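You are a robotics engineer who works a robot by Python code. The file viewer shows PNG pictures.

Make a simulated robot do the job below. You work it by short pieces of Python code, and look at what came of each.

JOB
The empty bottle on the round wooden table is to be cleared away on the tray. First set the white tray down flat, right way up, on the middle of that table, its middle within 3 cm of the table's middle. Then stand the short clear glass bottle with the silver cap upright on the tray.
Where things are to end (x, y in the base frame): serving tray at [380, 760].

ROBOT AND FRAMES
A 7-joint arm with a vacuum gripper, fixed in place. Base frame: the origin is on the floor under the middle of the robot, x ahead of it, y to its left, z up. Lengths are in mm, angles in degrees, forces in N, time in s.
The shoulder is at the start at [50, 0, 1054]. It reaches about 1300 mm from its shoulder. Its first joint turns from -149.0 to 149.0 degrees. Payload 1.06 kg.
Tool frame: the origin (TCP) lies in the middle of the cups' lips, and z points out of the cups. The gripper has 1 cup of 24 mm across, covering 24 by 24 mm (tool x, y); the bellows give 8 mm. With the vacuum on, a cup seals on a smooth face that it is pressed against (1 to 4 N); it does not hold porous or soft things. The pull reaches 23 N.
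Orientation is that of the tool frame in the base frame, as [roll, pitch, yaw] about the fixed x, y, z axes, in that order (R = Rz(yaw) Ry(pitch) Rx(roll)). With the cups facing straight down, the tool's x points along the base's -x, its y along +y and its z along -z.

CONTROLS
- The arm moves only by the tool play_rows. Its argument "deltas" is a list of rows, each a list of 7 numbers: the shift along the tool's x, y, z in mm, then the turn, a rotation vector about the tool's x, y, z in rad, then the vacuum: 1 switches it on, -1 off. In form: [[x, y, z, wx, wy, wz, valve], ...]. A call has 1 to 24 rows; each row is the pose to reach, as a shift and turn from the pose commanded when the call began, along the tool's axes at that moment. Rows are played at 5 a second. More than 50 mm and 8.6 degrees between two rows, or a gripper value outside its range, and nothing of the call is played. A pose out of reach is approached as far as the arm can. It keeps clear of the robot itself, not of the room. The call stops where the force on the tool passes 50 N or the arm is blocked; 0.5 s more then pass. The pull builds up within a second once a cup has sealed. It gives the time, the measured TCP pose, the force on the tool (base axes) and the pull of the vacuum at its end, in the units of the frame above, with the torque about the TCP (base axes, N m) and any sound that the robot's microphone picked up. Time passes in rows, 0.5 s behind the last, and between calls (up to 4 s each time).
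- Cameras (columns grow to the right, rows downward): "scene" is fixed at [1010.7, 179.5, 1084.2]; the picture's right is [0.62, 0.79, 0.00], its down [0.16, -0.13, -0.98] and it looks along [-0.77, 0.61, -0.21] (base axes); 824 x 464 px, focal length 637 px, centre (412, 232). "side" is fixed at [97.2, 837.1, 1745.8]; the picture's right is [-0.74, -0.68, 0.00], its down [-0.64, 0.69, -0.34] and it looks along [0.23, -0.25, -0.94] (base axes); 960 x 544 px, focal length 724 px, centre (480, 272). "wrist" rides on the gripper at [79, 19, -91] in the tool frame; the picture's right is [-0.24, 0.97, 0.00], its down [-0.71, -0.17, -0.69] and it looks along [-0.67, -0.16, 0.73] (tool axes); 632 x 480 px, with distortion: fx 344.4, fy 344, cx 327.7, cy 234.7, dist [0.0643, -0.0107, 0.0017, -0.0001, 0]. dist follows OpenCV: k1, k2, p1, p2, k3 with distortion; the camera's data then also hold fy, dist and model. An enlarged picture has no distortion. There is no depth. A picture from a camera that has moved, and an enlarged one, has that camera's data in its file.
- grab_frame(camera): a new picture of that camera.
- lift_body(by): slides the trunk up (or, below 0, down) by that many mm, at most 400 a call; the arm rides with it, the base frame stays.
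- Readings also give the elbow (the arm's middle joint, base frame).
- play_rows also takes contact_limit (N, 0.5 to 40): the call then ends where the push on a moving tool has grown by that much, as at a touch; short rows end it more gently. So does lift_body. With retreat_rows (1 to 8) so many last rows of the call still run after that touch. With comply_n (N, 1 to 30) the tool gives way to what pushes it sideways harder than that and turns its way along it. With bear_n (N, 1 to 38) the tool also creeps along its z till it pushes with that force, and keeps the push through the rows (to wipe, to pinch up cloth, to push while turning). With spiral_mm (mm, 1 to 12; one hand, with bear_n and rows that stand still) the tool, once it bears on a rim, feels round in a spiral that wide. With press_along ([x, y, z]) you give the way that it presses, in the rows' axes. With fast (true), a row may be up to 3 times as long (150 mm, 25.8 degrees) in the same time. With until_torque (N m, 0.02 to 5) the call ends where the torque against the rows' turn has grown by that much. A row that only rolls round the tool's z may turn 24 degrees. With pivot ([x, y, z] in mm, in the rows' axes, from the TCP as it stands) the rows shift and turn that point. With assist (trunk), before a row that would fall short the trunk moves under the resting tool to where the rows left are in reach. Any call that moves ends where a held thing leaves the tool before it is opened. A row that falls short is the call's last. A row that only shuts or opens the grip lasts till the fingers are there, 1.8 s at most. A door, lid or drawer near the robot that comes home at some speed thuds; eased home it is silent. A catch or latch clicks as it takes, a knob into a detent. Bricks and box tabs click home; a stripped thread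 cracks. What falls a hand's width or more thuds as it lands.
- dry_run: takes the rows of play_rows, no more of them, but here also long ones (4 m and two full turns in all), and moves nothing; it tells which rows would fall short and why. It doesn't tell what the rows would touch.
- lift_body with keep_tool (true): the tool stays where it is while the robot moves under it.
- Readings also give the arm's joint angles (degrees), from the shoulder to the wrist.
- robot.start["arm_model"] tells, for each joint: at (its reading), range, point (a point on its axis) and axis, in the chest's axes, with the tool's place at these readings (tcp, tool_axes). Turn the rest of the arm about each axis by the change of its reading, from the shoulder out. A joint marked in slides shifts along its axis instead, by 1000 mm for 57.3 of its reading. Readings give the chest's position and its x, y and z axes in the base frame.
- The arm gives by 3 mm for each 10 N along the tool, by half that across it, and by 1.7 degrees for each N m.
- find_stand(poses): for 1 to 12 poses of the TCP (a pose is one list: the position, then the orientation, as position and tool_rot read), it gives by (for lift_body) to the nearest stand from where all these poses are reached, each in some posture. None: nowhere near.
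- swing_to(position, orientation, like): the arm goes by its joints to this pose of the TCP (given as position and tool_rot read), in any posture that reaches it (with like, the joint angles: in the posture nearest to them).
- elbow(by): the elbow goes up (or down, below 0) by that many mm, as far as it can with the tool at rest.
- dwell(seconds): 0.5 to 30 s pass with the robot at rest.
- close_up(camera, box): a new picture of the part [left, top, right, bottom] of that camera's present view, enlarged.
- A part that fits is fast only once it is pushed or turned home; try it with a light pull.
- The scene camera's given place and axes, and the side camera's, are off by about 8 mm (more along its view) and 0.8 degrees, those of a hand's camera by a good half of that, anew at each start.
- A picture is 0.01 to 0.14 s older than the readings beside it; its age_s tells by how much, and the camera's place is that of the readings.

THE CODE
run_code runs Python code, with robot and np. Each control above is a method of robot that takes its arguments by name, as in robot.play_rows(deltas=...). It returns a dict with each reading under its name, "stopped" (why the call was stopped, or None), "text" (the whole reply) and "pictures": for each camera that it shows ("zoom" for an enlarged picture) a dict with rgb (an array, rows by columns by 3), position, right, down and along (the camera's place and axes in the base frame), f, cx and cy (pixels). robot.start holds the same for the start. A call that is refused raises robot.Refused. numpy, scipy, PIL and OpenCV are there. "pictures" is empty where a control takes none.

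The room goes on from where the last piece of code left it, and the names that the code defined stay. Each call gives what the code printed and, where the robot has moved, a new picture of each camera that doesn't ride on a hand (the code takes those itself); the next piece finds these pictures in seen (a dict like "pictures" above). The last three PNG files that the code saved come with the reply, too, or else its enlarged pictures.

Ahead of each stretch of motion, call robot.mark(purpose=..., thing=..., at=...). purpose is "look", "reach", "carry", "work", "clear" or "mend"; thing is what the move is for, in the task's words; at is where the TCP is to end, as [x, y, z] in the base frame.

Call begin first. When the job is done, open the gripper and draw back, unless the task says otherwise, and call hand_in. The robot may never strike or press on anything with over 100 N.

Request:
begin()

```text
The code runs in /workdir/runs/start0.
time_s: 0.0
position: [443.2, 513.6, 1109.2]
tool_rot: [-180.0, -0.1, -180.0]
ft_force: [-0.6, 0.3, 0.5]
torque: [0.02, 0.01, -0.02]
pull: 0.1
joint angles: [-52.6, 110.9, 6.1, 6.1, 0.0, -110.9, 52.6]
elbow: [385.9, 440.8, 1268.3]
trunk travel left (down, up): [-549.0, 161.0]
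chest position: [0.4, 0.4, 1054.7]
chest axes: [[1.0, 0.0, 0.0], [0.0, 1.0, -0.0001], [0.0, 0.0001, 1.0]]
at 0 s; pictures: scene, side
```

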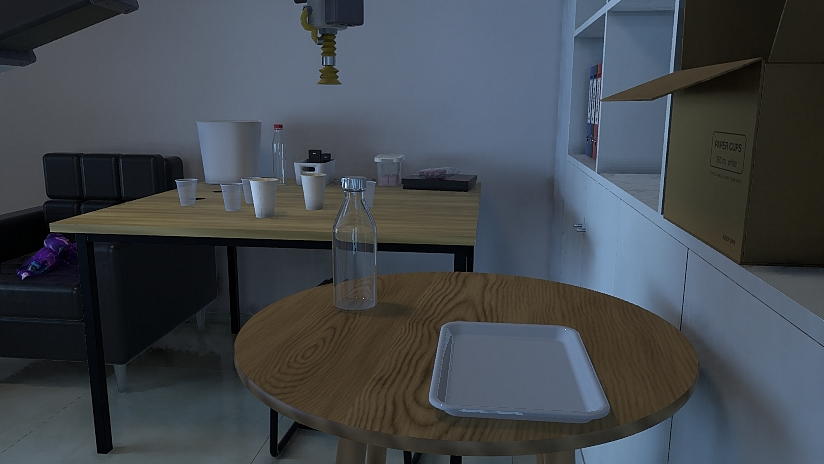

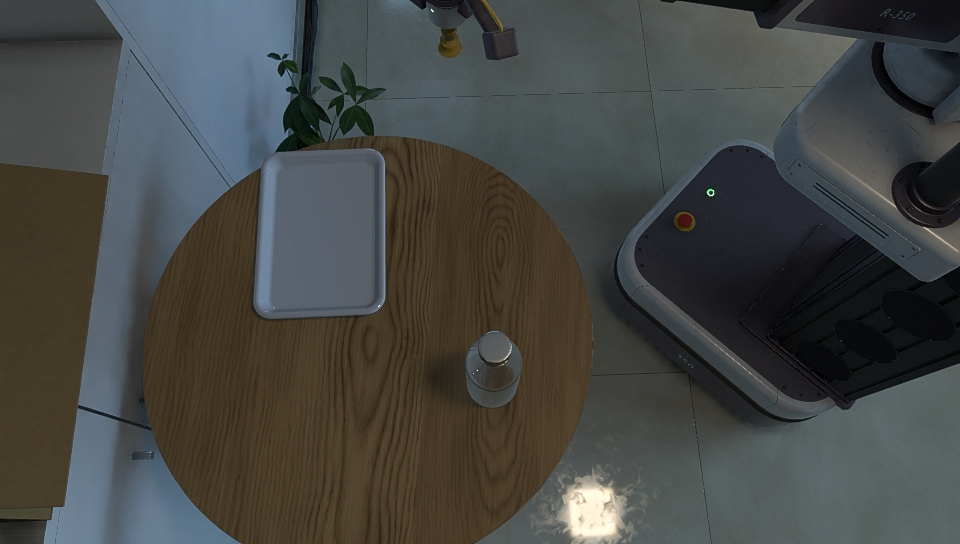

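```python
import numpy as np, cv2
from PIL import Image
print(robot.start.keys())
print(robot.start['arm_model'])
P0=robot.start['pictures']
for k,v in P0.items():
    print(k,{a:(b if a!='rgb' else b.shape) for a,b in v.items()})
w=robot.grab_frame(camera='wrist')
print(w['text'])
wp=list(w['pictures'].values())[0]
print({a:(b if a!='rgb' else b.shape) for a,b in wp.items()})
Image.fromarray(wp['rgb']).save('w.png')
a=robot.close_up(camera='side',box=[220,120,440,340]); za=a['pictures']['zoom']; Image.fromarray(za['rgb']).save('a.png')
b=robot.close_up(camera='scene',box=[410,300,630,440]); zb=b['pictures']['zoom']; Image.fromarray(zb['rgb']).save('b.png')
for v in (za,zb): print({a:(b if a!='rgb' else b.shape) for a,b in v.items()})
```

```text
dict_keys(['stopped', 'text', 'time_s', 'position', 'tool_rot', 'ft_force', 'torque', 'pull', 'joint angles', 'elbow', 'trunk travel left (down, up)', 'chest position', 'chest axes', 'pictures', 'arm_model'])
{'at': [-52.58, 110.94, 6.09, 6.09, 0.0, -110.94, 52.58], 'range': [[-147.0, 147.0], [38.0, 138.0], [0.0, 18.0], [0.0, 18.0], [-164.0, 164.0], [-115.0, 115.0], [-172.0, 172.0]], 'point': [[50.0, -0.1, -129.9], [50.0, -0.2, 0.1], [314.6, 345.6, 166.8], [386.2, 439.2, 211.9], [386.2, 439.2, 211.9], [443.0, 513.4, 247.7], [443.0, 513.4, 182.7]], 'axis': [[0.0, 0.0001, -1.0], [0.7942, -0.6077, -0.0001], [0.5676, 0.7416, 0.3576], [0.5676, 0.7416, 0.3576], [0.5676, 0.7416, 0.3576], [0.7941, -0.6077, -0.0001], [0.0, 0.0001, -1.0]], 'slides': [False, False, True, True, False, False, False], 'tcp': [443.0, 513.4, 54.7], 'tool_axes': [[-1.0, 0.0, 0.0], [0.0, 1.0, 0.0001], [0.0, 0.0001, -1.0]]}
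scene {'position': array([1010.7,  179.5, 1084.2]), 'right': array([0.6192, 0.7853, 0.    ]), 'down': array([ 0.1613, -0.1272, -0.9787]), 'along': array([-0.7685,  0.6059, -0.2055]), 'f': 637.4, 'cx': 412.0, 'cy': 232.0, 'age_s': 0.064, 'rgb': (464, 824, 3)}
wrist {'position': array([ 363.9,  532.9, 1200.4]), 'right': array([ 0.2359,  0.9717, -0.0021]), 'down': array([ 0.7079, -0.1704,  0.6854]), 'along': array([ 0.6657, -0.1632, -0.7281]), 'f': 344.4, 'cx': 327.7, 'cy': 234.7, 'fy': 344.0, 'dist': array([ 0.0643, -0.0107,  0.0017, -0.0001,  0.    ]), 'model': 'radial', 'age_s': 0.021, 'rgb': (480, 632, 3)}
side {'position': array([  97.2,  837.1, 1745.8]), 'right': array([-0.7362, -0.6767,  0.    ]), 'down': array([-0.6376,  0.6936, -0.3352]), 'along': array([ 0.2268, -0.2468, -0.9421]), 'f': 723.7, 'cx': 480.0, 'cy': 272.0, 'age_s': 0.047, 'rgb': (544, 960, 3)}
taken
{'position': array([ 363.9,  532.9, 1200.4]), 'right': array([ 0.2359,  0.9717, -0.0021]), 'down': array([ 0.7079, -0.1704,  0.6854]), 'along': array([ 0.6657, -0.1632, -0.7281]), 'f': 344.4, 'cx': 327.7, 'cy': 234.7, 'fy': 344.0, 'dist': array([ 0.0643, -0.0107,  0.0017, -0.0001,  0.    ]), 'model': 'radial', 'age_s': 0.021, 'rgb': (480, 632, 3)}
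{'position': array([  97.2,  837.1, 1745.8]), 'right': array([-0.7362, -0.6767,  0.    ]), 'down': array([-0.6376,  0.6936, -0.3352]), 'along': array([ 0.2268, -0.2468, -0.9421]), 'f': 1789.6, 'cx': 850.9, 'cy': 375.9, 'age_s': 0.047, 'rgb': (544, 960, 3)}
{'position': array([1010.7,  179.5, 1084.2]), 'right': array([0.6192, 0.7853, 0.    ]), 'down': array([ 0.1613, -0.1272, -0.9787]), 'along': array([-0.7685,  0.6059, -0.2055]), 'f': 2112.6, 'cx': 54.1, 'cy': -225.4, 'age_s': 0.064, 'rgb': (464, 824, 3)}
at 0 s; pictures: w.png, a.png, b.png
```

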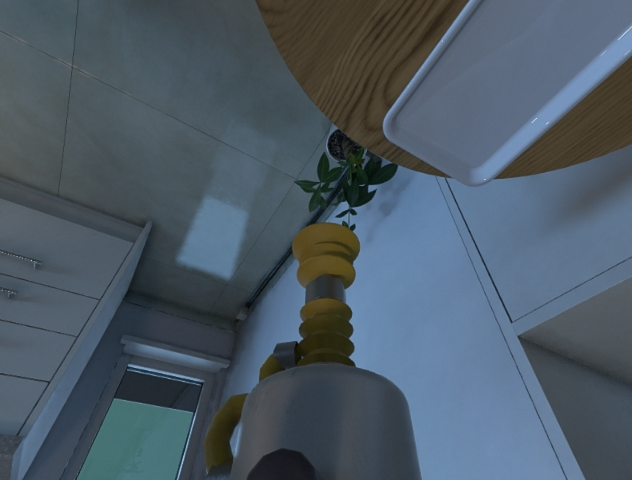

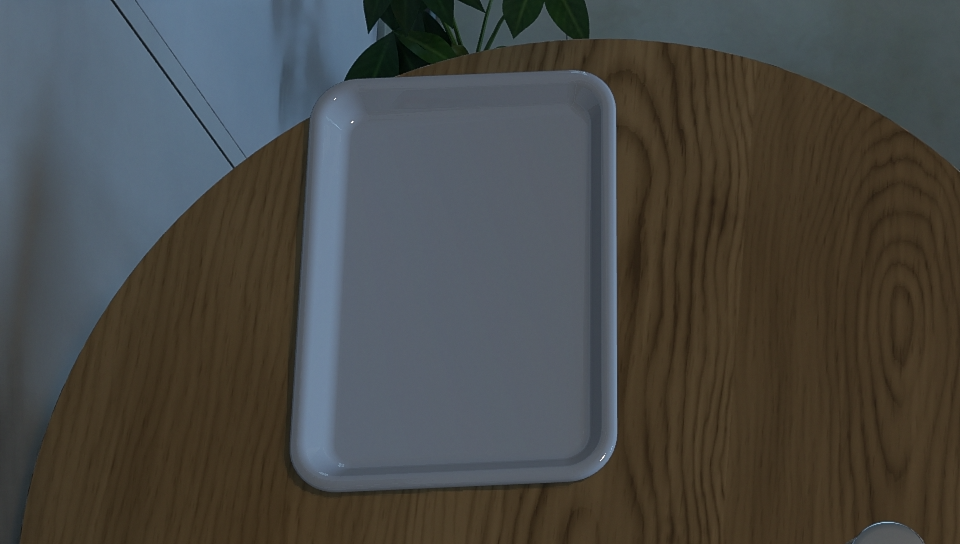

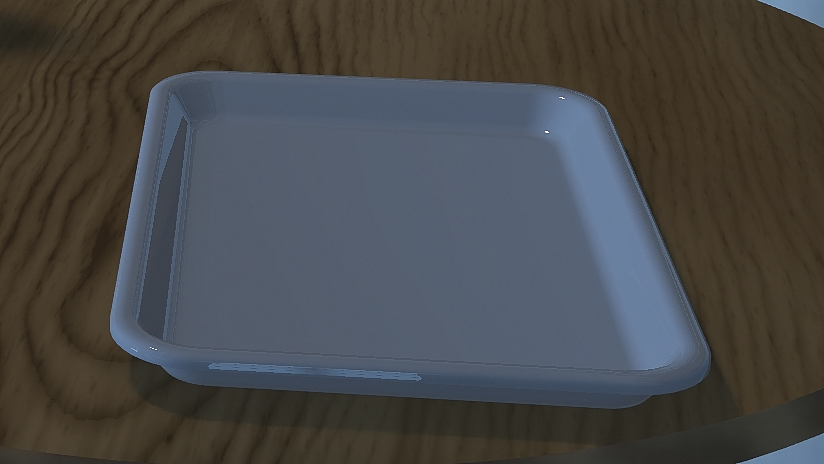

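```python
def zoom(cam,box,fn=None):
    z=robot.close_up(camera=cam,box=box)['pictures']['zoom']
    if fn: Image.fromarray(np.clip(255*(z['rgb']/255.)**0.7,0,255).astype(np.uint8)).save(fn)
    return z
zc=zoom('side',[440,320,550,420],'a.png')
zd=zoom('scene',[300,165,410,320],'b.png')
ze=zoom('scene',[325,168,385,208],'c.png')
for v in (zc,zd,ze): print({a:(b if a!='rgb' else b.shape) for a,b in v.items()})
```

```text
{'position': array([  97.2,  837.1, 1745.8]), 'right': array([-0.7362, -0.6767,  0.    ]), 'down': array([-0.6376,  0.6936, -0.3352]), 'along': array([ 0.2268, -0.2468, -0.9421]), 'f': 3937.1, 'cx': 398.4, 'cy': -261.1, 'age_s': 0.047, 'rgb': (544, 960, 3)}
{'position': array([1010.7,  179.5, 1084.2]), 'right': array([0.6192, 0.7853, 0.    ]), 'down': array([ 0.1613, -0.1272, -0.9787]), 'along': array([-0.7685,  0.6059, -0.2055]), 'f': 1908.1, 'cx': 582.6, 'cy': 200.6, 'age_s': 0.064, 'rgb': (464, 824, 3)}
{'position': array([1010.7,  179.5, 1084.2]), 'right': array([0.6192, 0.7853, 0.    ]), 'down': array([ 0.1613, -0.1272, -0.9787]), 'along': array([-0.7685,  0.6059, -0.2055]), 'f': 7394.0, 'cx': 1073.2, 'cy': 742.4, 'age_s': 0.064, 'rgb': (464, 824, 3)}
at 0 s; pictures: a.png, b.png, c.png
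```

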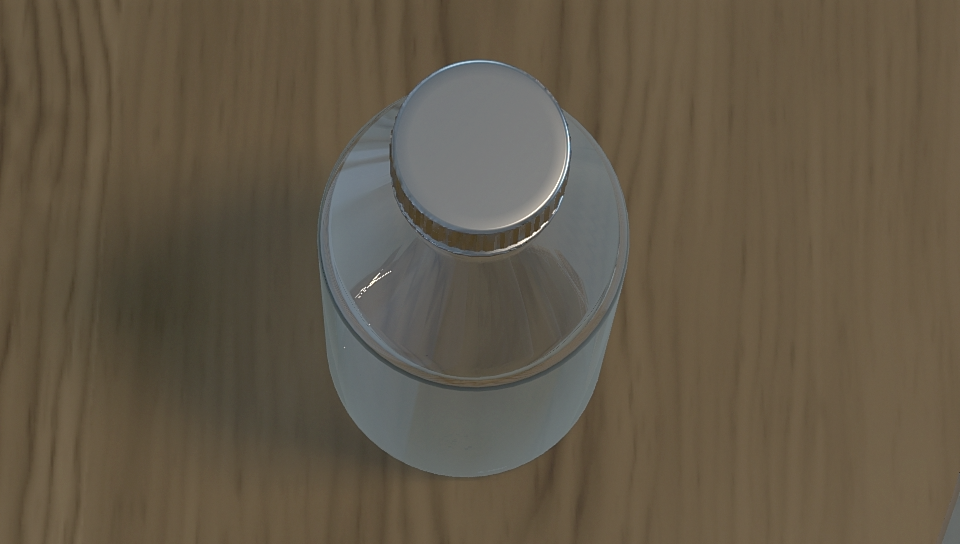

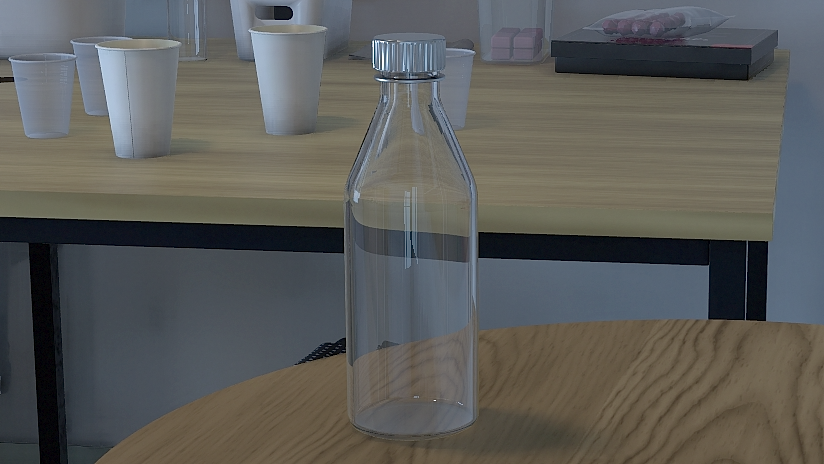

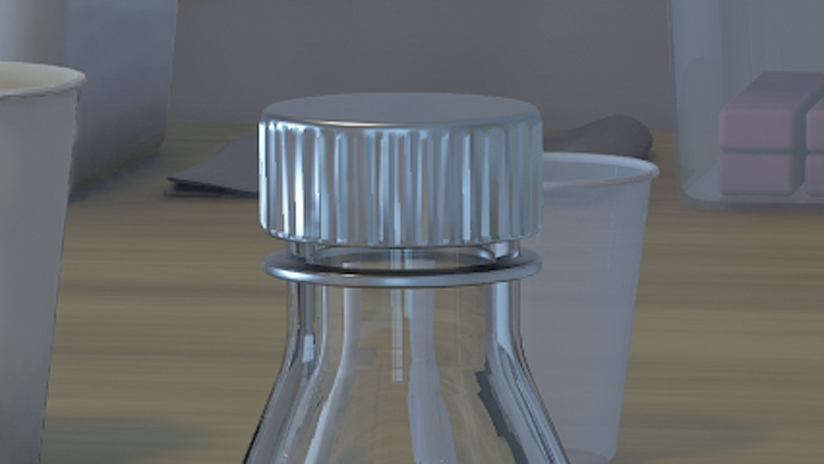

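```python
def ray(c,u,v):
    if 'dist' in c and c.get('dist') is not None:
        K=np.array([[c['f'],0,c['cx']],[0,c.get('fy',c['f']),c['cy']],[0,0,1]])
        x,y=cv2.undistortPoints(np.array([[[u,v]]],float),K,np.array(c['dist']))[0,0]
    else:
        x=(u-c['cx'])/c['f']; y=(v-c['cy'])/c['f']
    d=x*np.array(c['right'])+y*np.array(c['down'])+np.array(c['along'])
    return np.array(c['position'],float), d/np.linalg.norm(d)
def tri(*rs):
    A=np.zeros((3,3));b=np.zeros(3)
    for o,d in rs:
        M=np.eye(3)-np.outer(d,d);A+=M;b+=M@o
    p=np.linalg.solve(A,b)
    return p,[round(np.linalg.norm(np.cross(p-o,d)),1) for o,d in rs]
def onz(c,u,v,z):
    o,d=ray(c,u,v); return o+d*(z-o[2])/d[2]
def proj(c,p):
    q=np.array(p,float)-c['position']
    x=q@c['right']/(q@c['along']); y=q@c['down']/(q@c['along'])
    if c.get('dist') is not None:
        k1,k2,p1,p2,k3=c['dist']; r2=x*x+y*y; s=1+k1*r2+k2*r2*r2+k3*r2**3
        x,y=x*s+2*p1*x*y+p2*(r2+2*x*x), y*s+p1*(r2+2*y*y)+2*p2*x*y
    return np.array([c['cx']+c['f']*x, c['cy']+c.get('fy',c['f'])*y]).T
print('cap',tri(ray(zc,481,146),ray(ze,401,109)))
print(proj(P0['scene'],robot.start['position']),proj(P0['side'],robot.start['position']),proj(P0['wrist'],robot.start['position']))
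zf=zoom('scene',[290,40,370,100],'a.png')
zg=zoom('side',[410,10,490,70],'b.png')
print(proj(zf,robot.start['position']),proj(zg,robot.start['position']))
zh=zoom('wrist',[270,195,390,285],'c.png')
print(proj(zh,robot.start['position']))
```

```text
cap (array([215.42519494, 690.85765211, 969.60918889]), [np.float64(4.9), np.float64(4.9)])
[322.41297837  72.50065688] [445.81021189  50.89480663] [328.10695942 226.0312334 ]
[353.28339234 251.32006272] [441.99589524 370.70496289]
[305.94714775 165.61026987]
at 0 s; pictures: a.png, b.png, c.png
```

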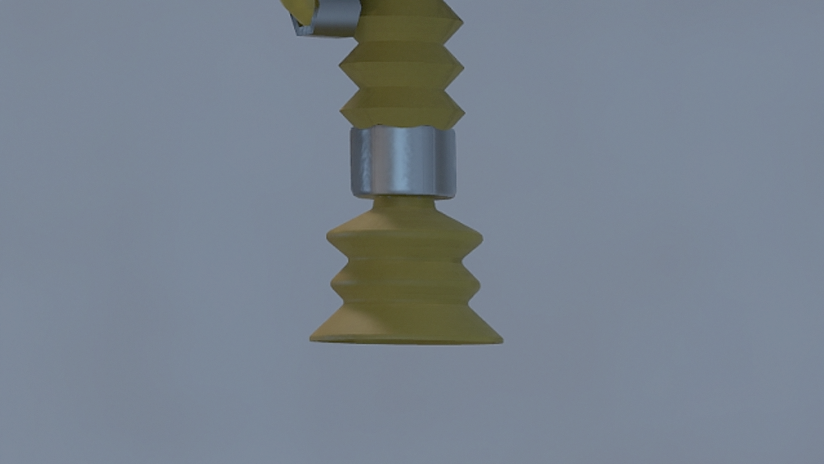

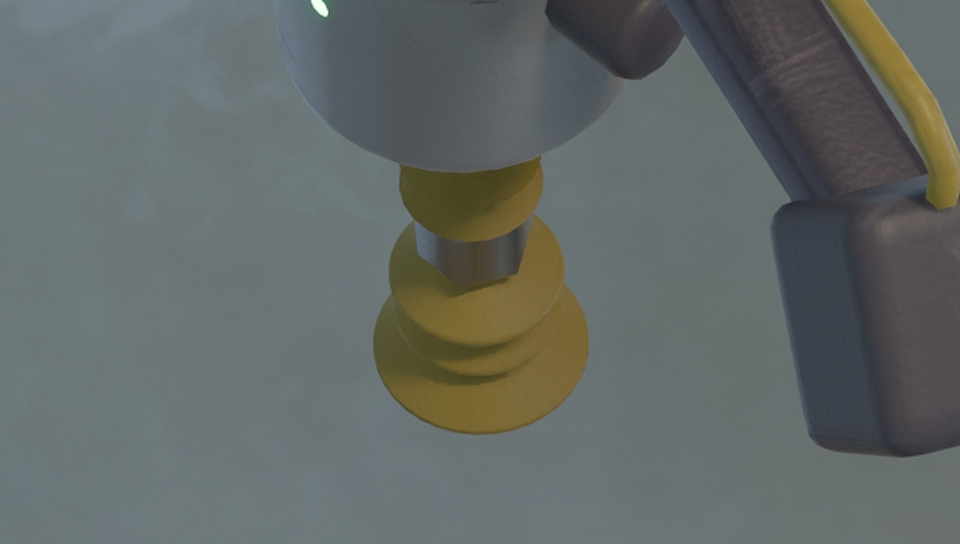

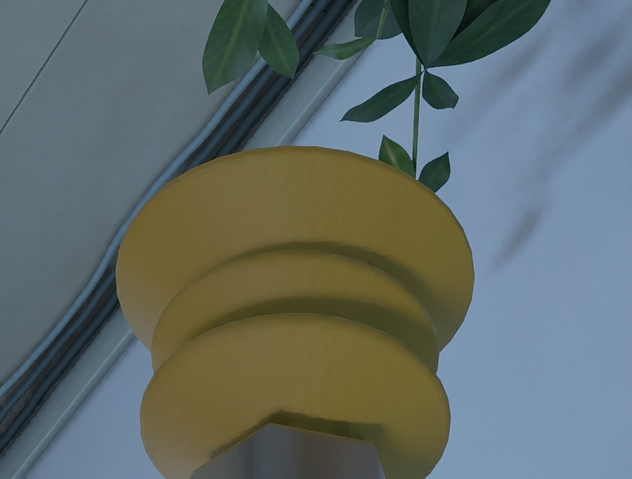

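```python
S0=robot.grab_frame(camera='side')['pictures']['side']
C0=robot.grab_frame(camera='scene')['pictures']['scene']
zw=zoom('wrist',[240,0,632,200],'c.png')
zt=zoom('scene',[225,255,710,464],'b.png')
zs=zoom('side',[130,125,610,544],'a.png')
for v in (zw,zt,zs): print({a:(b if a!='rgb' else b.shape) for a,b in v.items()})
```

```text
{'position': array([ 363.9,  532.9, 1200.4]), 'right': array([ 0.2359,  0.9717, -0.0021]), 'down': array([ 0.7079, -0.1704,  0.6854]), 'along': array([ 0.6657, -0.1632, -0.7281]), 'f': 573.3, 'cx': 145.2, 'cy': 399.0, 'age_s': 0.021, 'rgb': (479, 632, 3)}
{'position': array([1010.7,  179.5, 1084.2]), 'right': array([0.6192, 0.7853, 0.    ]), 'down': array([ 0.1613, -0.1272, -0.9787]), 'along': array([-0.7685,  0.6059, -0.2055]), 'f': 1082.9, 'cx': 317.7, 'cy': 69.8, 'age_s': 0.064, 'rgb': (464, 824, 3)}
{'position': array([  97.2,  837.1, 1745.8]), 'right': array([-0.7362, -0.6767,  0.    ]), 'down': array([-0.6376,  0.6936, -0.3352]), 'along': array([ 0.2268, -0.2468, -0.9421]), 'f': 939.7, 'cx': 622.8, 'cy': 190.9, 'age_s': 0.047, 'rgb': (544, 960, 3)}
at 0 s; pictures: c.png, b.png, a.png
```

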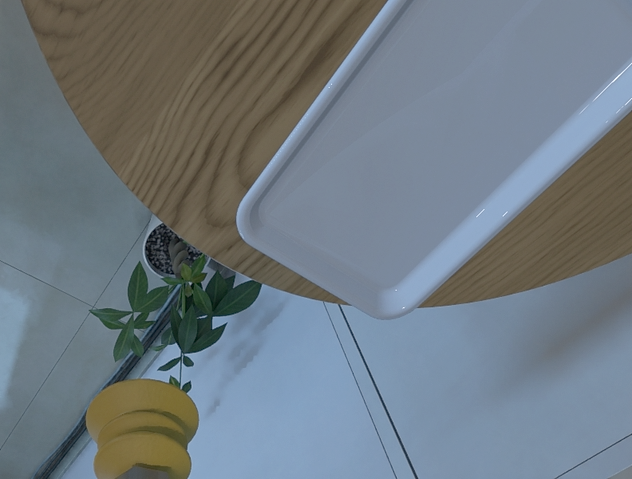

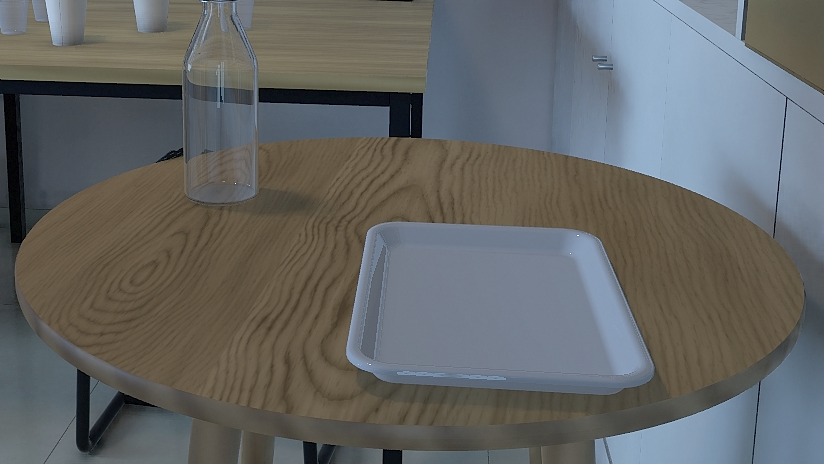

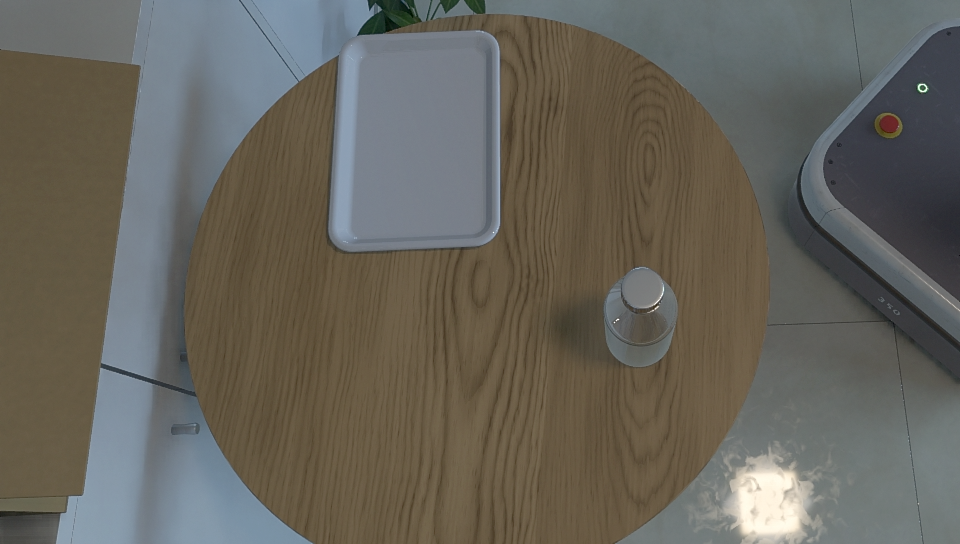

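```python
from scipy import ndimage as ndi
def woodmask(c,seed,thr=0.08):
    im=cv2.GaussianBlur(c['rgb'].astype(np.float32),(0,0),0.8)
    s=(im[...,0]-im[...,2])/(im[...,0]+im[...,2]+6)
    m=s>thr
    m=ndi.binary_opening(m,iterations=1)
    l,n=ndi.label(m); return l==l[seed[1],seed[0]]
def edges(m):
    cs,_=cv2.findContours(m.astype(np.uint8),cv2.RETR_LIST,cv2.CHAIN_APPROX_NONE)
    p=np.vstack([c[:,0] for c in cs if len(c)>150]).astype(float)
    H,W=m.shape
    p=p[(p[:,0]>2)&(p[:,1]>2)&(p[:,0]<W-3)&(p[:,1]<H-3)]
    g=cv2.GaussianBlur(m.astype(np.float32),(0,0),2); gy,gx=np.gradient(g)
    n=np.c_[gx[p[:,1].astype(int),p[:,0].astype(int)],gy[p[:,1].astype(int),p[:,0].astype(int)]]
    n/=np.linalg.norm(n,axis=1)[:,None]+1e-9
    return p-0.5*n
Es=edges(woodmask(zs,(450,400))); Et=edges(woodmask(zt,(250,300)))
Ew=np.vstack([edges(woodmask(zw,(150,60))),edges(woodmask(zw,(590,220)))])
for c,E,fn in ((zs,Es,'a.png'),(zt,Et,'b.png'),(zw,Ew,'c.png')):
    im=c['rgb'].copy()
    for u,v in E: im[int(round(v)),int(round(u))]=(255,0,0)
    Image.fromarray(im).save(fn)
for z in (730,750,770):
    Q=np.array([onz(zs,u,v,z) for u,v in [(185,310),(770,290),(500,14),(310,543),(620,541)]])
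    A=np.c_[2*Q[:,:2],np.ones(len(Q))]; s=np.linalg.lstsq(A,(Q[:,:2]**2).sum(1),rcond=None)[0]
    print(z,s[:2],np.sqrt(s[2]+s[0]**2+s[1]**2))
print(tri(ray(zc,465,347),ray(zd,413,419)))
```

```text
730 [396.55745459 748.33949022] 324.1568586463713
750 [390.66343107 750.08708836] 317.7745617641834
770 [384.76940755 751.83468651] 311.3922648819946
(array([212.9316789 , 691.91115656, 770.59940762]), [np.float64(3.7), np.float64(3.7)])
at 0 s; pictures: a.png, b.png, c.png
```

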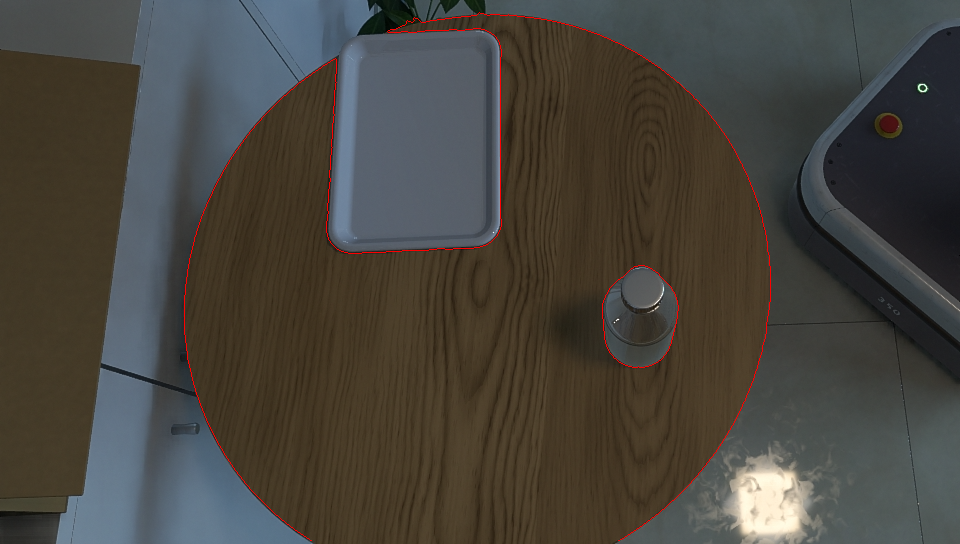

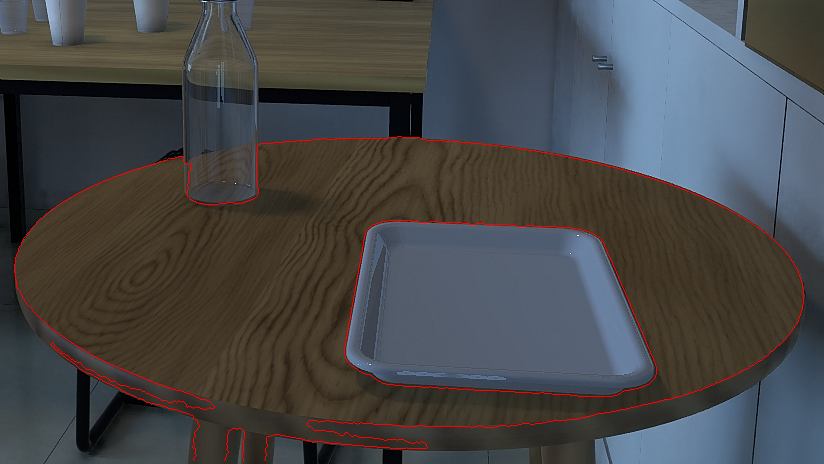

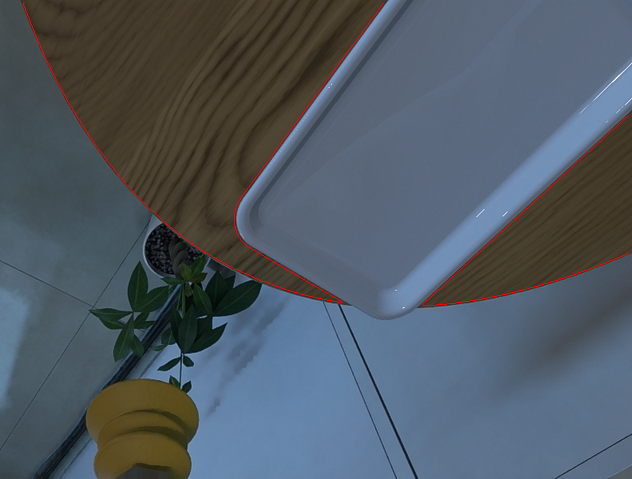

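```python
from scipy.optimize import least_squares
from scipy.spatial.transform import Rotation as Rot
def corr(c,d):
    # d: shift and turn in the camera's own axes
    B=np.array([c['right'],c['down'],c['along']]).T
    U,_,Vt=np.linalg.svd(B); B=U@Vt
    B2=B@Rot.from_rotvec(np.radians(d[3:6])).as_matrix()
    o=dict(c); o['position']=np.array(c['position'])+B@d[:3]; o['right'],o['down'],o['along']=B2.T
    return o
def onzv(c,E,z):
    E=np.atleast_2d(np.array(E,float))
    if c.get('dist') is not None:
        K=np.array([[c['f'],0,c['cx']],[0,c.get('fy',c['f']),c['cy']],[0,0,1]])
        xy=cv2.undistortPoints(E[:,None,:],K,np.array(c['dist']))[:,0]
    else: xy=(E-[c['cx'],c['cy']])/c['f']
    D=xy[:,:1]*c['right']+xy[:,1:]*c['down']+c['along']
    return c['position']+D*((z-c['position'][2])/D[:,2:])
def rr(Q,x,y,a,L,W,r):
    ca,sa=np.cos(np.radians(a)),np.sin(np.radians(a)); d=Q[:,:2]-[x,y]
    q=np.abs(np.c_[d@[ca,sa],d@[-sa,ca]])-[L/2-r,W/2-r]
    return np.linalg.norm(np.maximum(q,0),axis=1)+np.minimum(q.max(1),0)-r
def inb(E,b): return (E[:,0]>b[0])&(E[:,1]>b[1])&(E[:,0]<b[2])&(E[:,1]<b[3])
tabS=Es[~inb(Es,(320,0,510,260))&~inb(Es,(590,255,690,380))][::12]
trS=Es[inb(Es,(320,65,510,260))|inb(Es,(420,26,510,65))][::8]
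tabT=Et[((Et[:,1]<280)&~inb(Et,(150,120,275,215))&~inb(Et,(335,210,665,400)))|inb(Et,(670,280,824,410))|inb(Et,(500,405,660,430))][::10]
trT=Et[inb(Et,(335,210,665,350))][::6]
mw=inb(Ew,(228,0,400,250))|(inb(Ew,(228,0,330,290))&(Ew[:,1]<250+(Ew[:,0]-245)*0.58))|(inb(Ew,(430,100,632,296))&(Ew[:,1]<305-(Ew[:,0]-425)*0.7))
trW=Ew[mw][::8]; tabW=Ew[~mw&~inb(Ew,(310,280,445,320))][::8]
def pixres(c,E,z,fun):
    f0=fun(onzv(c,E,z)); fx=fun(onzv(c,E+[.5,0],z))-f0; fy=fun(onzv(c,E+[0,.5],z))-f0
    return f0/(2*np.hypot(fx,fy)+1e-9)
tcp0=np.array(robot.start['position'])
extra=[]
def res(p):
    ds,dc,dw=p[0:6],p[6:12],p[12:18]; tx,ty,tz,R=p[18:22]; tr=p[22:28]; zr=p[28]; cap=p[29:32]
    r=[ds/[5,5,8,.5,.5,.5],dc/[5,5,8,.5,.5,.5],dw/[3,3,4,.3,.3,.3]]
    ft=lambda Q:np.hypot(Q[:,0]-tx,Q[:,1]-ty)-R
    fr=lambda Q:rr(Q,*tr)
    for c,d,A,B in ((zs,ds,tabS,trS),(zt,dc,tabT,trT),(zw,dw,tabW,trW)):
        cc=corr(c,d); r.append(pixres(cc,A,tz,ft)/2); r.append((pixres(cc,B,zr,fr)-1)/4)
    r.append((proj(corr(zf,dc),tcp0)-[406,341])/5); r.append((proj(corr(zg,ds),tcp0)-[481,345])/5); r.append((proj(corr(zh,dw),tcp0)-[295,262])/10)
    r.append((proj(corr(zc,ds),cap)-[481,146])/2); r.append((proj(corr(ze,dc),cap)-[401,108])/3)
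    b=[cap[0],cap[1],tz+3]
    r.append((proj(corr(zc,ds),b)-[465,347])/6); r.append((proj(corr(zd,dc),b)-[413,419])/3)
    r.append(np.array([tx-380,ty-760])/4)
    for e in extra: r.append(e(p))
    return np.concatenate(r)
p0=np.r_[np.zeros(18),380,760,765,310,535,675,-47,250,180,25,785,213,691,968]
sol=least_squares(res,p0); p=sol.x
np.set_printoptions(precision=2,suppress=True,linewidth=150)
sd=np.sqrt(np.diag(np.linalg.inv(sol.jac.T@sol.jac)))
print(sol.cost,len(sol.fun)); print(p[:18].reshape(3,6)); print(p[18:]); print(sd[18:]); print(sol.fun[-16:])
```

```text
16.489788015932287 522
[[-2.57  6.65  0.49  0.29 -0.04 -0.33]
 [-5.13 -5.5  -5.73  0.44  0.02 -0.39]
 [ 0.36 -5.63 -2.3   0.32  0.31 -0.01]]
[382.87 755.5  780.1  307.74 535.67 698.71 -44.29 257.88 181.34  28.29 797.46 211.1  692.8  981.63]
[1.57 1.86 2.42 2.05 1.55 1.51 0.35 2.25 1.37 2.92 2.34 1.81 1.62 1.21]
[ 0.08 -0.26 -0.08  0.23 -0.4  -0.33  0.04  0.17 -0.03 -0.04 -0.17 -0.77  0.13 -0.48  0.72 -1.12]
at 0 s; pictures: none, as the robot has not moved
```

```python
cur=robot.start
RT=np.diag([-1.,1,-1])
def show(r):
    print({k:r[k] for k in ('stopped','time_s','position','tool_rot','ft_force','torque','pull','joint angles')}); 
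    for l in r['text'].splitlines():
        if 'sound' in l or 'hear' in l or 'short' in l: print(l)
def rows_of(pts,valve,frm):
    vs=np.broadcast_to(valve,len(pts))
    return [list(map(float,RT.T@(np.array(q)-frm)))+[0,0,0,int(v)] for q,v in zip(pts,vs)]
def bez(ctrl,n):
    from math import comb
    C=np.array(ctrl,float); k=len(C)-1; t=np.linspace(0,1,400)
    B=sum(comb(k,i)*((1-t)**(k-i)*t**i)[:,None]*C[i] for i in range(k+1))
    s=np.r_[0,np.cumsum(np.linalg.norm(np.diff(B,axis=0),axis=1))]
    u=(1-np.cos(np.pi*np.arange(1,n+1)/n))/2*s[-1]
    return np.array([np.interp(u,s,B[:,j]) for j in range(3)]).T
a=np.array(cur['position']); g=np.array([535.7,698.7,806])
pts=bez([a,[g[0],g[1],930],g],13)
print(np.linalg.norm(np.diff(np.vstack([a,pts]),axis=0),axis=1))
rows=rows_of(pts,-1,a)
d=robot.dry_run(deltas=rows); print(d['text'])
print(robot.find_stand(poses=[[535.7,698.7,780,180,0,180],[380,760,780,180,0,180],[211,693,1030,180,0,180],[380,760,1030,180,0,180]])['text'])
```

```text
[ 5.47 16.1  25.8  33.99 40.21 44.09 45.41 44.08 40.19 33.97 25.78 16.1   5.47]
every row is in reach
by: 0.0
at 0 s; pictures: scene, side
```

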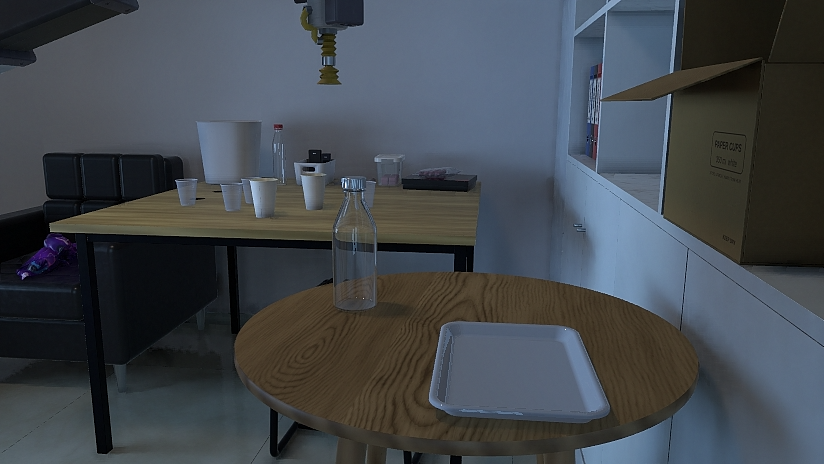

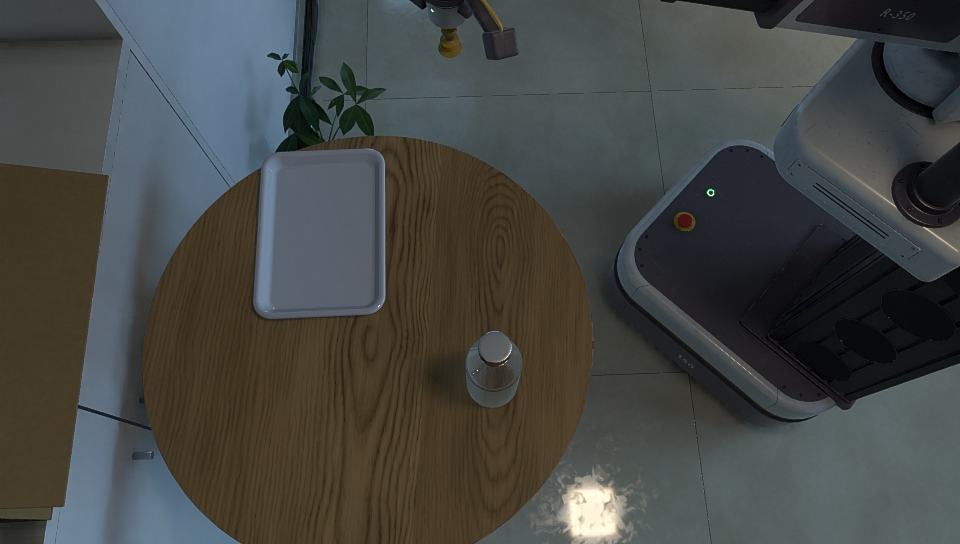

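```python
robot.mark(purpose='reach',thing='white tray',at=[535.7,698.7,783])
cur=robot.play_rows(deltas=rows); show(cur)
tcp1=np.array(cur['position'])
W1=robot.grab_frame(camera='wrist')['pictures']['wrist']; Image.fromarray(W1['rgb']).save('c.png')
u,v=proj(corr(C0,p[6:12]),tcp1); z1c=zoom('scene',[u-40,v-35,u+40,v+25],'a.png'); print(proj(corr(z1c,p[6:12]),tcp1))
u,v=proj(corr(S0,p[0:6]),tcp1); z1s=zoom('side',[u-45,v-45,u+45,v+45],'b.png'); print(proj(corr(z1s,p[0:6]),tcp1))
```

```text
{'stopped': None, 'time_s': 3.0, 'position': [535.2, 698.4, 805.5], 'tool_rot': [-180.0, -0.1, -180.0], 'ft_force': [0.9, -0.3, 0.2], 'torque': [0.0, -0.04, 0.0], 'pull': 0.1, 'joint angles': [-55.3, 86.2, 10.7, 10.7, 0.0, -86.2, 55.3]}
[412.02 270.57]
[479.73 271.73]
at 3 s; pictures: scene, side, c.png, a.png, b.png
```

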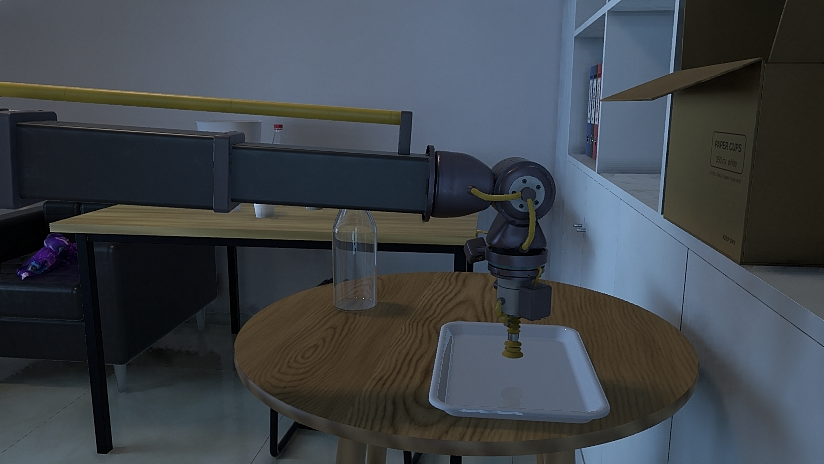

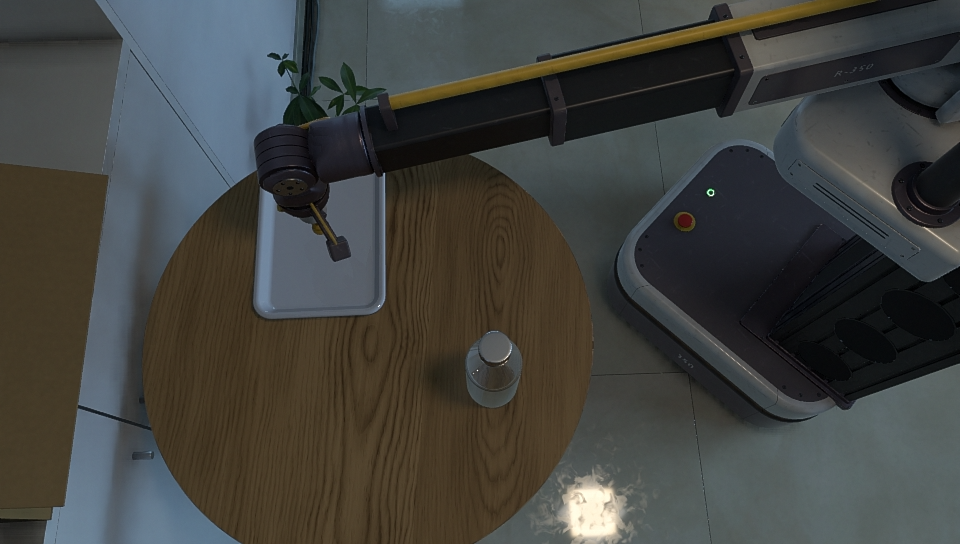

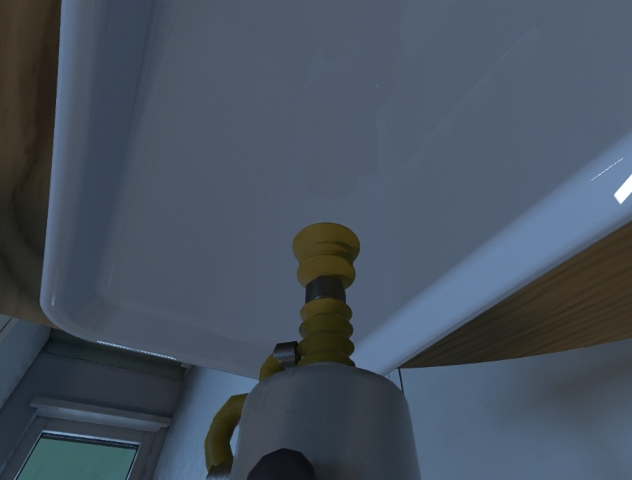

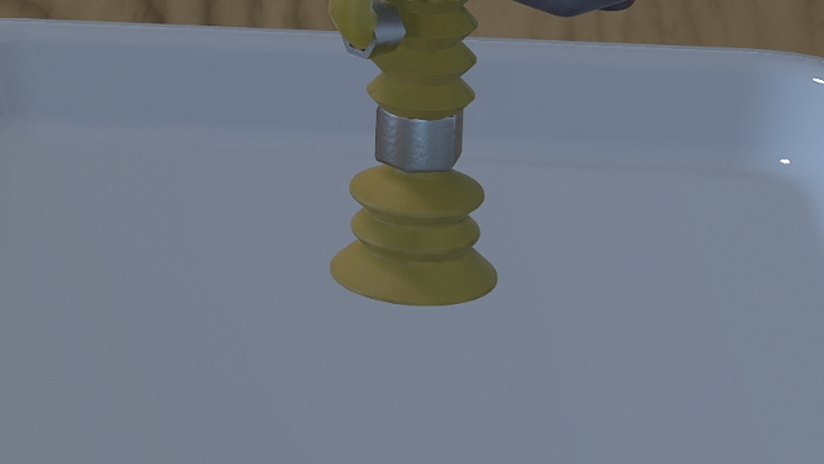

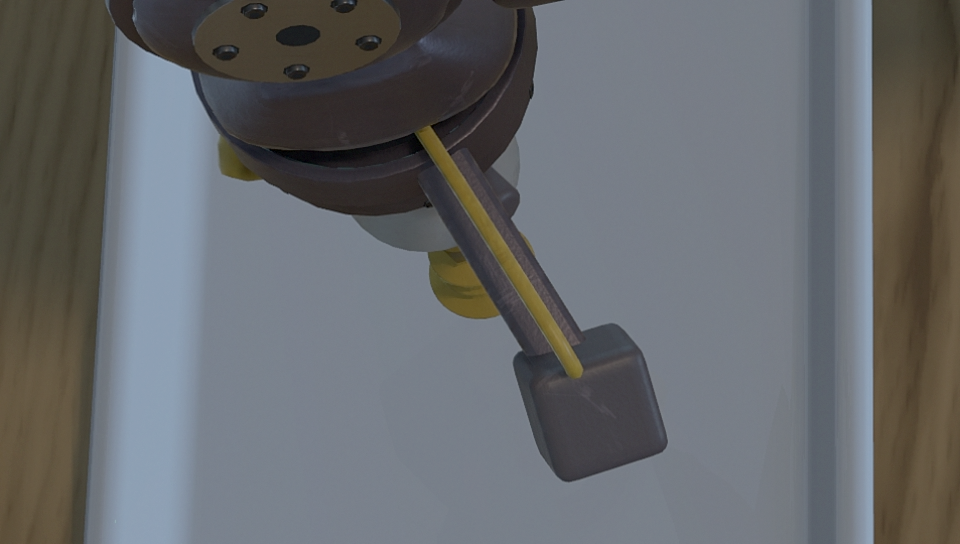

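```python
rows=[[0,0,z,0,0,0,1] for z in (5,10,14,17,20,22,24,26,28,30,32)]
cur=robot.play_rows(deltas=rows,contact_limit=3); print(cur['text'])
z2c=zoom('scene',[473,330,553,390],'a.png')
```

```text
time_s: 5.3
position: [536.9, 698.9, 782.5]
tool_rot: [-180.0, -0.1, -180.0]
ft_force: [-0.9, -0.6, 0.3]
torque: [-0.01, -0.01, -0.03]
pull: 23.0
joint angles: [-55.2, 84.8, 10.7, 10.7, 0.0, -84.8, 55.2]
elbow: [479.3, 617.1, 984.0]
joints allow a turn about the tool's z of: [110.0, -220.0]
trunk travel left (down, up): [-549.0, 161.0]
chest position: [0.4, 0.3, 1054.6]
chest axes: [[1.0, 0.0, 0.0], [0.0, 1.0, -0.0001], [0.0, 0.0001, 1.0]]
stopped in row 9: the force on the tool changed by as much as was asked; the commanded pose now lies on the row's line, as far along as the tool got
at 5 s; pictures: scene, side, a.png
```

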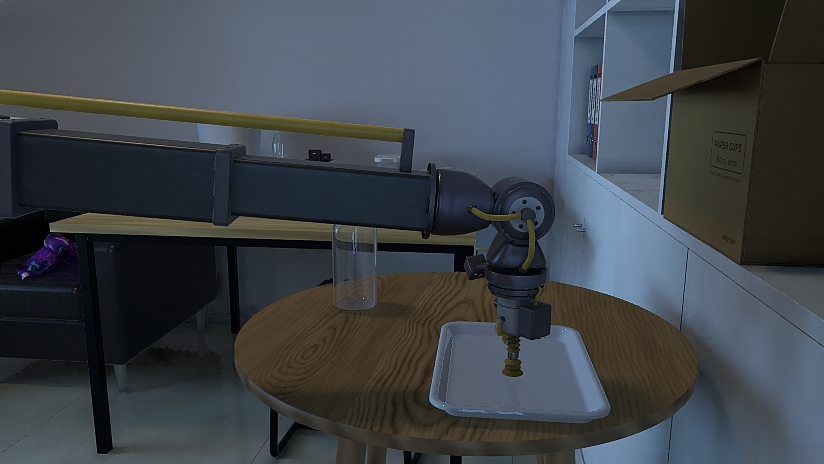

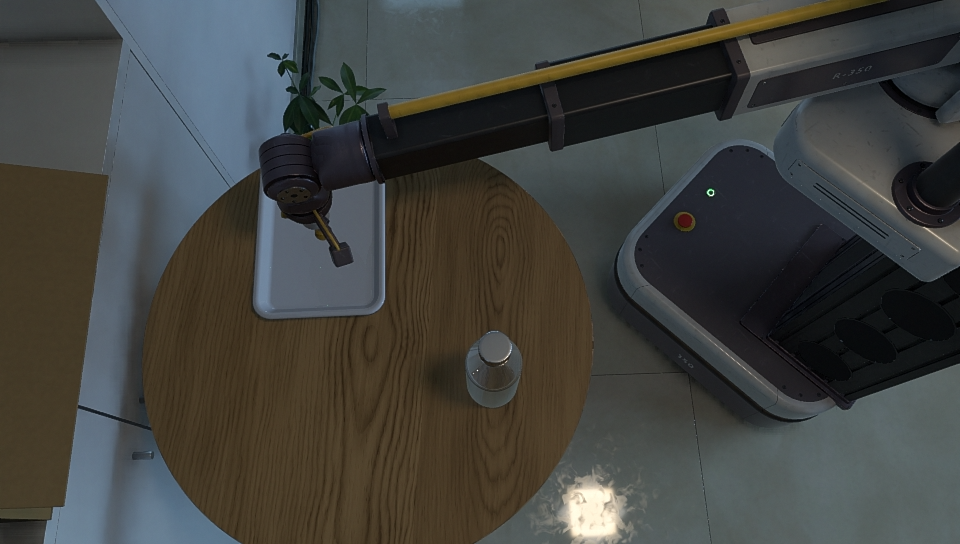

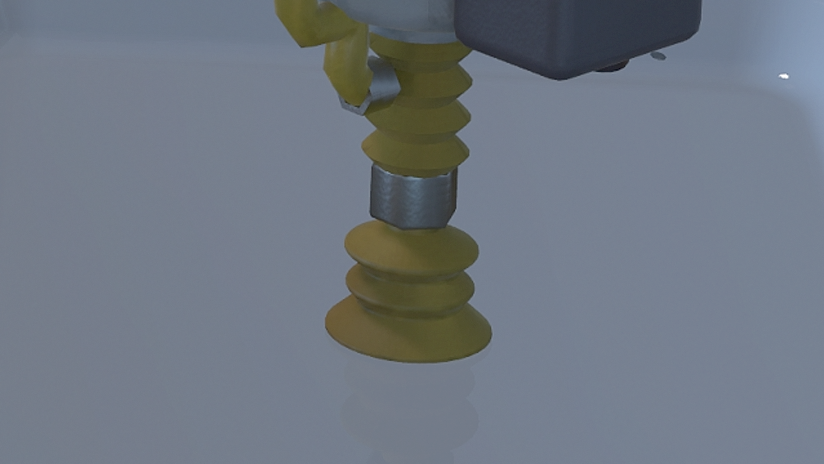

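```python
tcp2=np.array(cur['position'])
a=tcp2.copy(); g=np.array([382.3,758.3,793])
robot.mark(purpose='carry',thing='white tray',at=[382.3,758.3,782.5])
pts=bez([a,a+[0,0,55],g+[0,0,45],g],14)
print(pts)
cur=robot.play_rows(deltas=rows_of(pts,1,a)); print(cur['text'])
z3=zoom('scene',[320,230,620,400],'a.png')
```

```text
[[536.79 698.94 784.97]
 [535.21 699.55 792.05]
 [529.21 701.85 801.81]
 [517.54 706.34 811.1 ]
 [501.42 712.53 818.25]
 [482.45 719.82 822.92]
 [462.05 727.66 825.15]
 [441.56 735.53 824.98]
 [422.23 742.96 822.47]
 [405.36 749.44 817.66]
 [392.35 754.44 810.66]
 [384.75 757.36 802.29]
 [382.46 758.24 795.47]
 [382.3  758.3  793.  ]]
time_s: 8.4
position: [381.6, 758.4, 793.8]
tool_rot: [-180.0, -0.1, -180.0]
ft_force: [-0.3, -0.2, -0.6]
torque: [-0.01, -0.03, -0.01]
pull: 22.6
joint angles: [-66.4, 85.4, 10.0, 10.0, 0.0, -85.4, 66.4]
elbow: [336.8, 664.6, 998.0]
joints allow a turn about the tool's z of: [100.0, -230.0]
trunk travel left (down, up): [-549.0, 161.0]
chest position: [0.4, 0.4, 1054.7]
chest axes: [[1.0, 0.0, 0.0], [0.0, 1.0, -0.0002], [0.0, 0.0002, 1.0]]
at 8 s; pictures: scene, side, a.png
```

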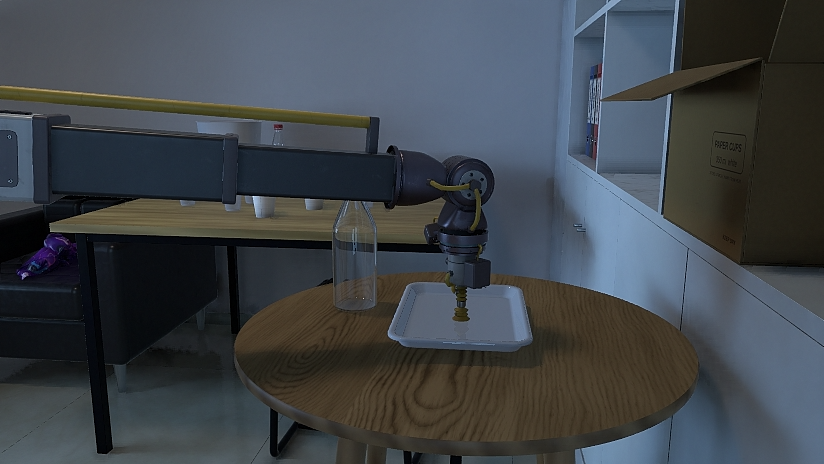

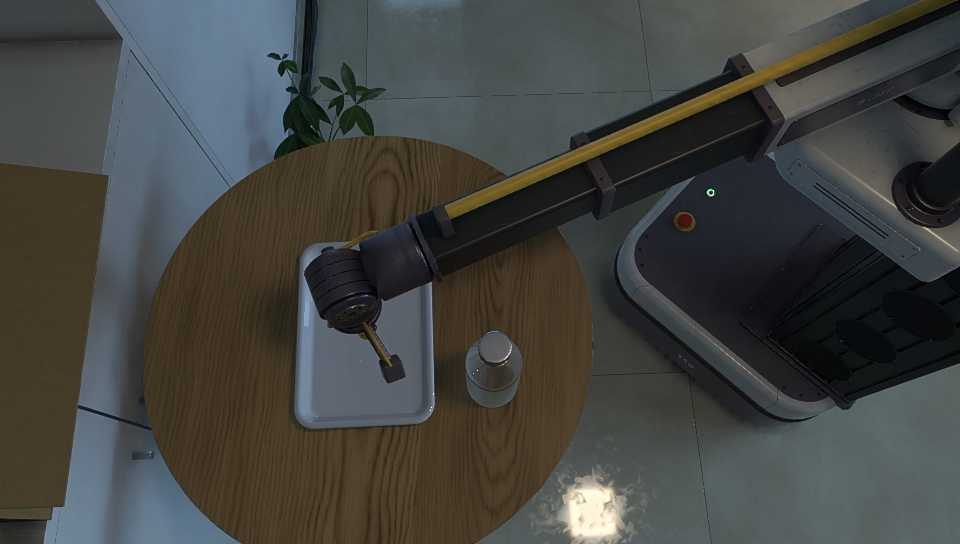

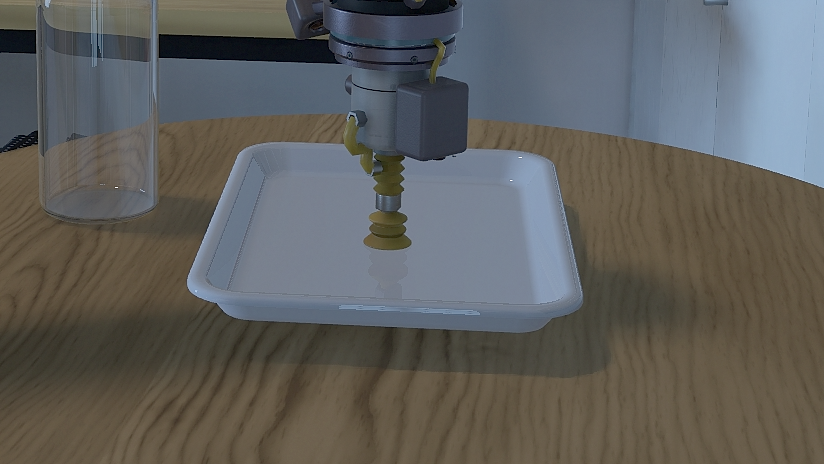

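```python
tcp3=np.array(cur['position'])
u,v=proj(corr(C0,p[6:12]),tcp3); z3c=zoom('scene',[u-40,v-35,u+40,v+25],'a.png'); print(proj(corr(z3c,p[6:12]),tcp3))
rows=[[0,0,z,0,0,0,1] for z in (4,7,9,10.5,12,13.5,15,16.5)]
cur=robot.play_rows(deltas=rows,contact_limit=3); print(cur['text'])
z4=zoom('scene',[320,230,620,400],'b.png')
```

```text
[411.87 270.9 ]
time_s: 10.2
position: [380.4, 758.9, 782.7]
tool_rot: [-180.0, -0.1, -180.0]
ft_force: [0.4, 0.8, -0.5]
torque: [0.0, 0.0, -0.05]
pull: 22.5
joint angles: [-66.4, 84.6, 10.0, 10.0, 0.0, -84.6, 66.4]
elbow: [338.6, 668.3, 982.6]
joints allow a turn about the tool's z of: [100.0, -230.0]
trunk travel left (down, up): [-549.0, 161.0]
chest position: [0.4, 0.3, 1054.6]
chest axes: [[1.0, 0.0, 0.0], [0.0, 1.0, -0.0001], [0.0, 0.0001, 1.0]]
stopped in row 7: the force on the tool changed by as much as was asked; the commanded pose now lies on the row's line, as far along as the tool got
at 10 s; pictures: scene, side, a.png, b.png
```

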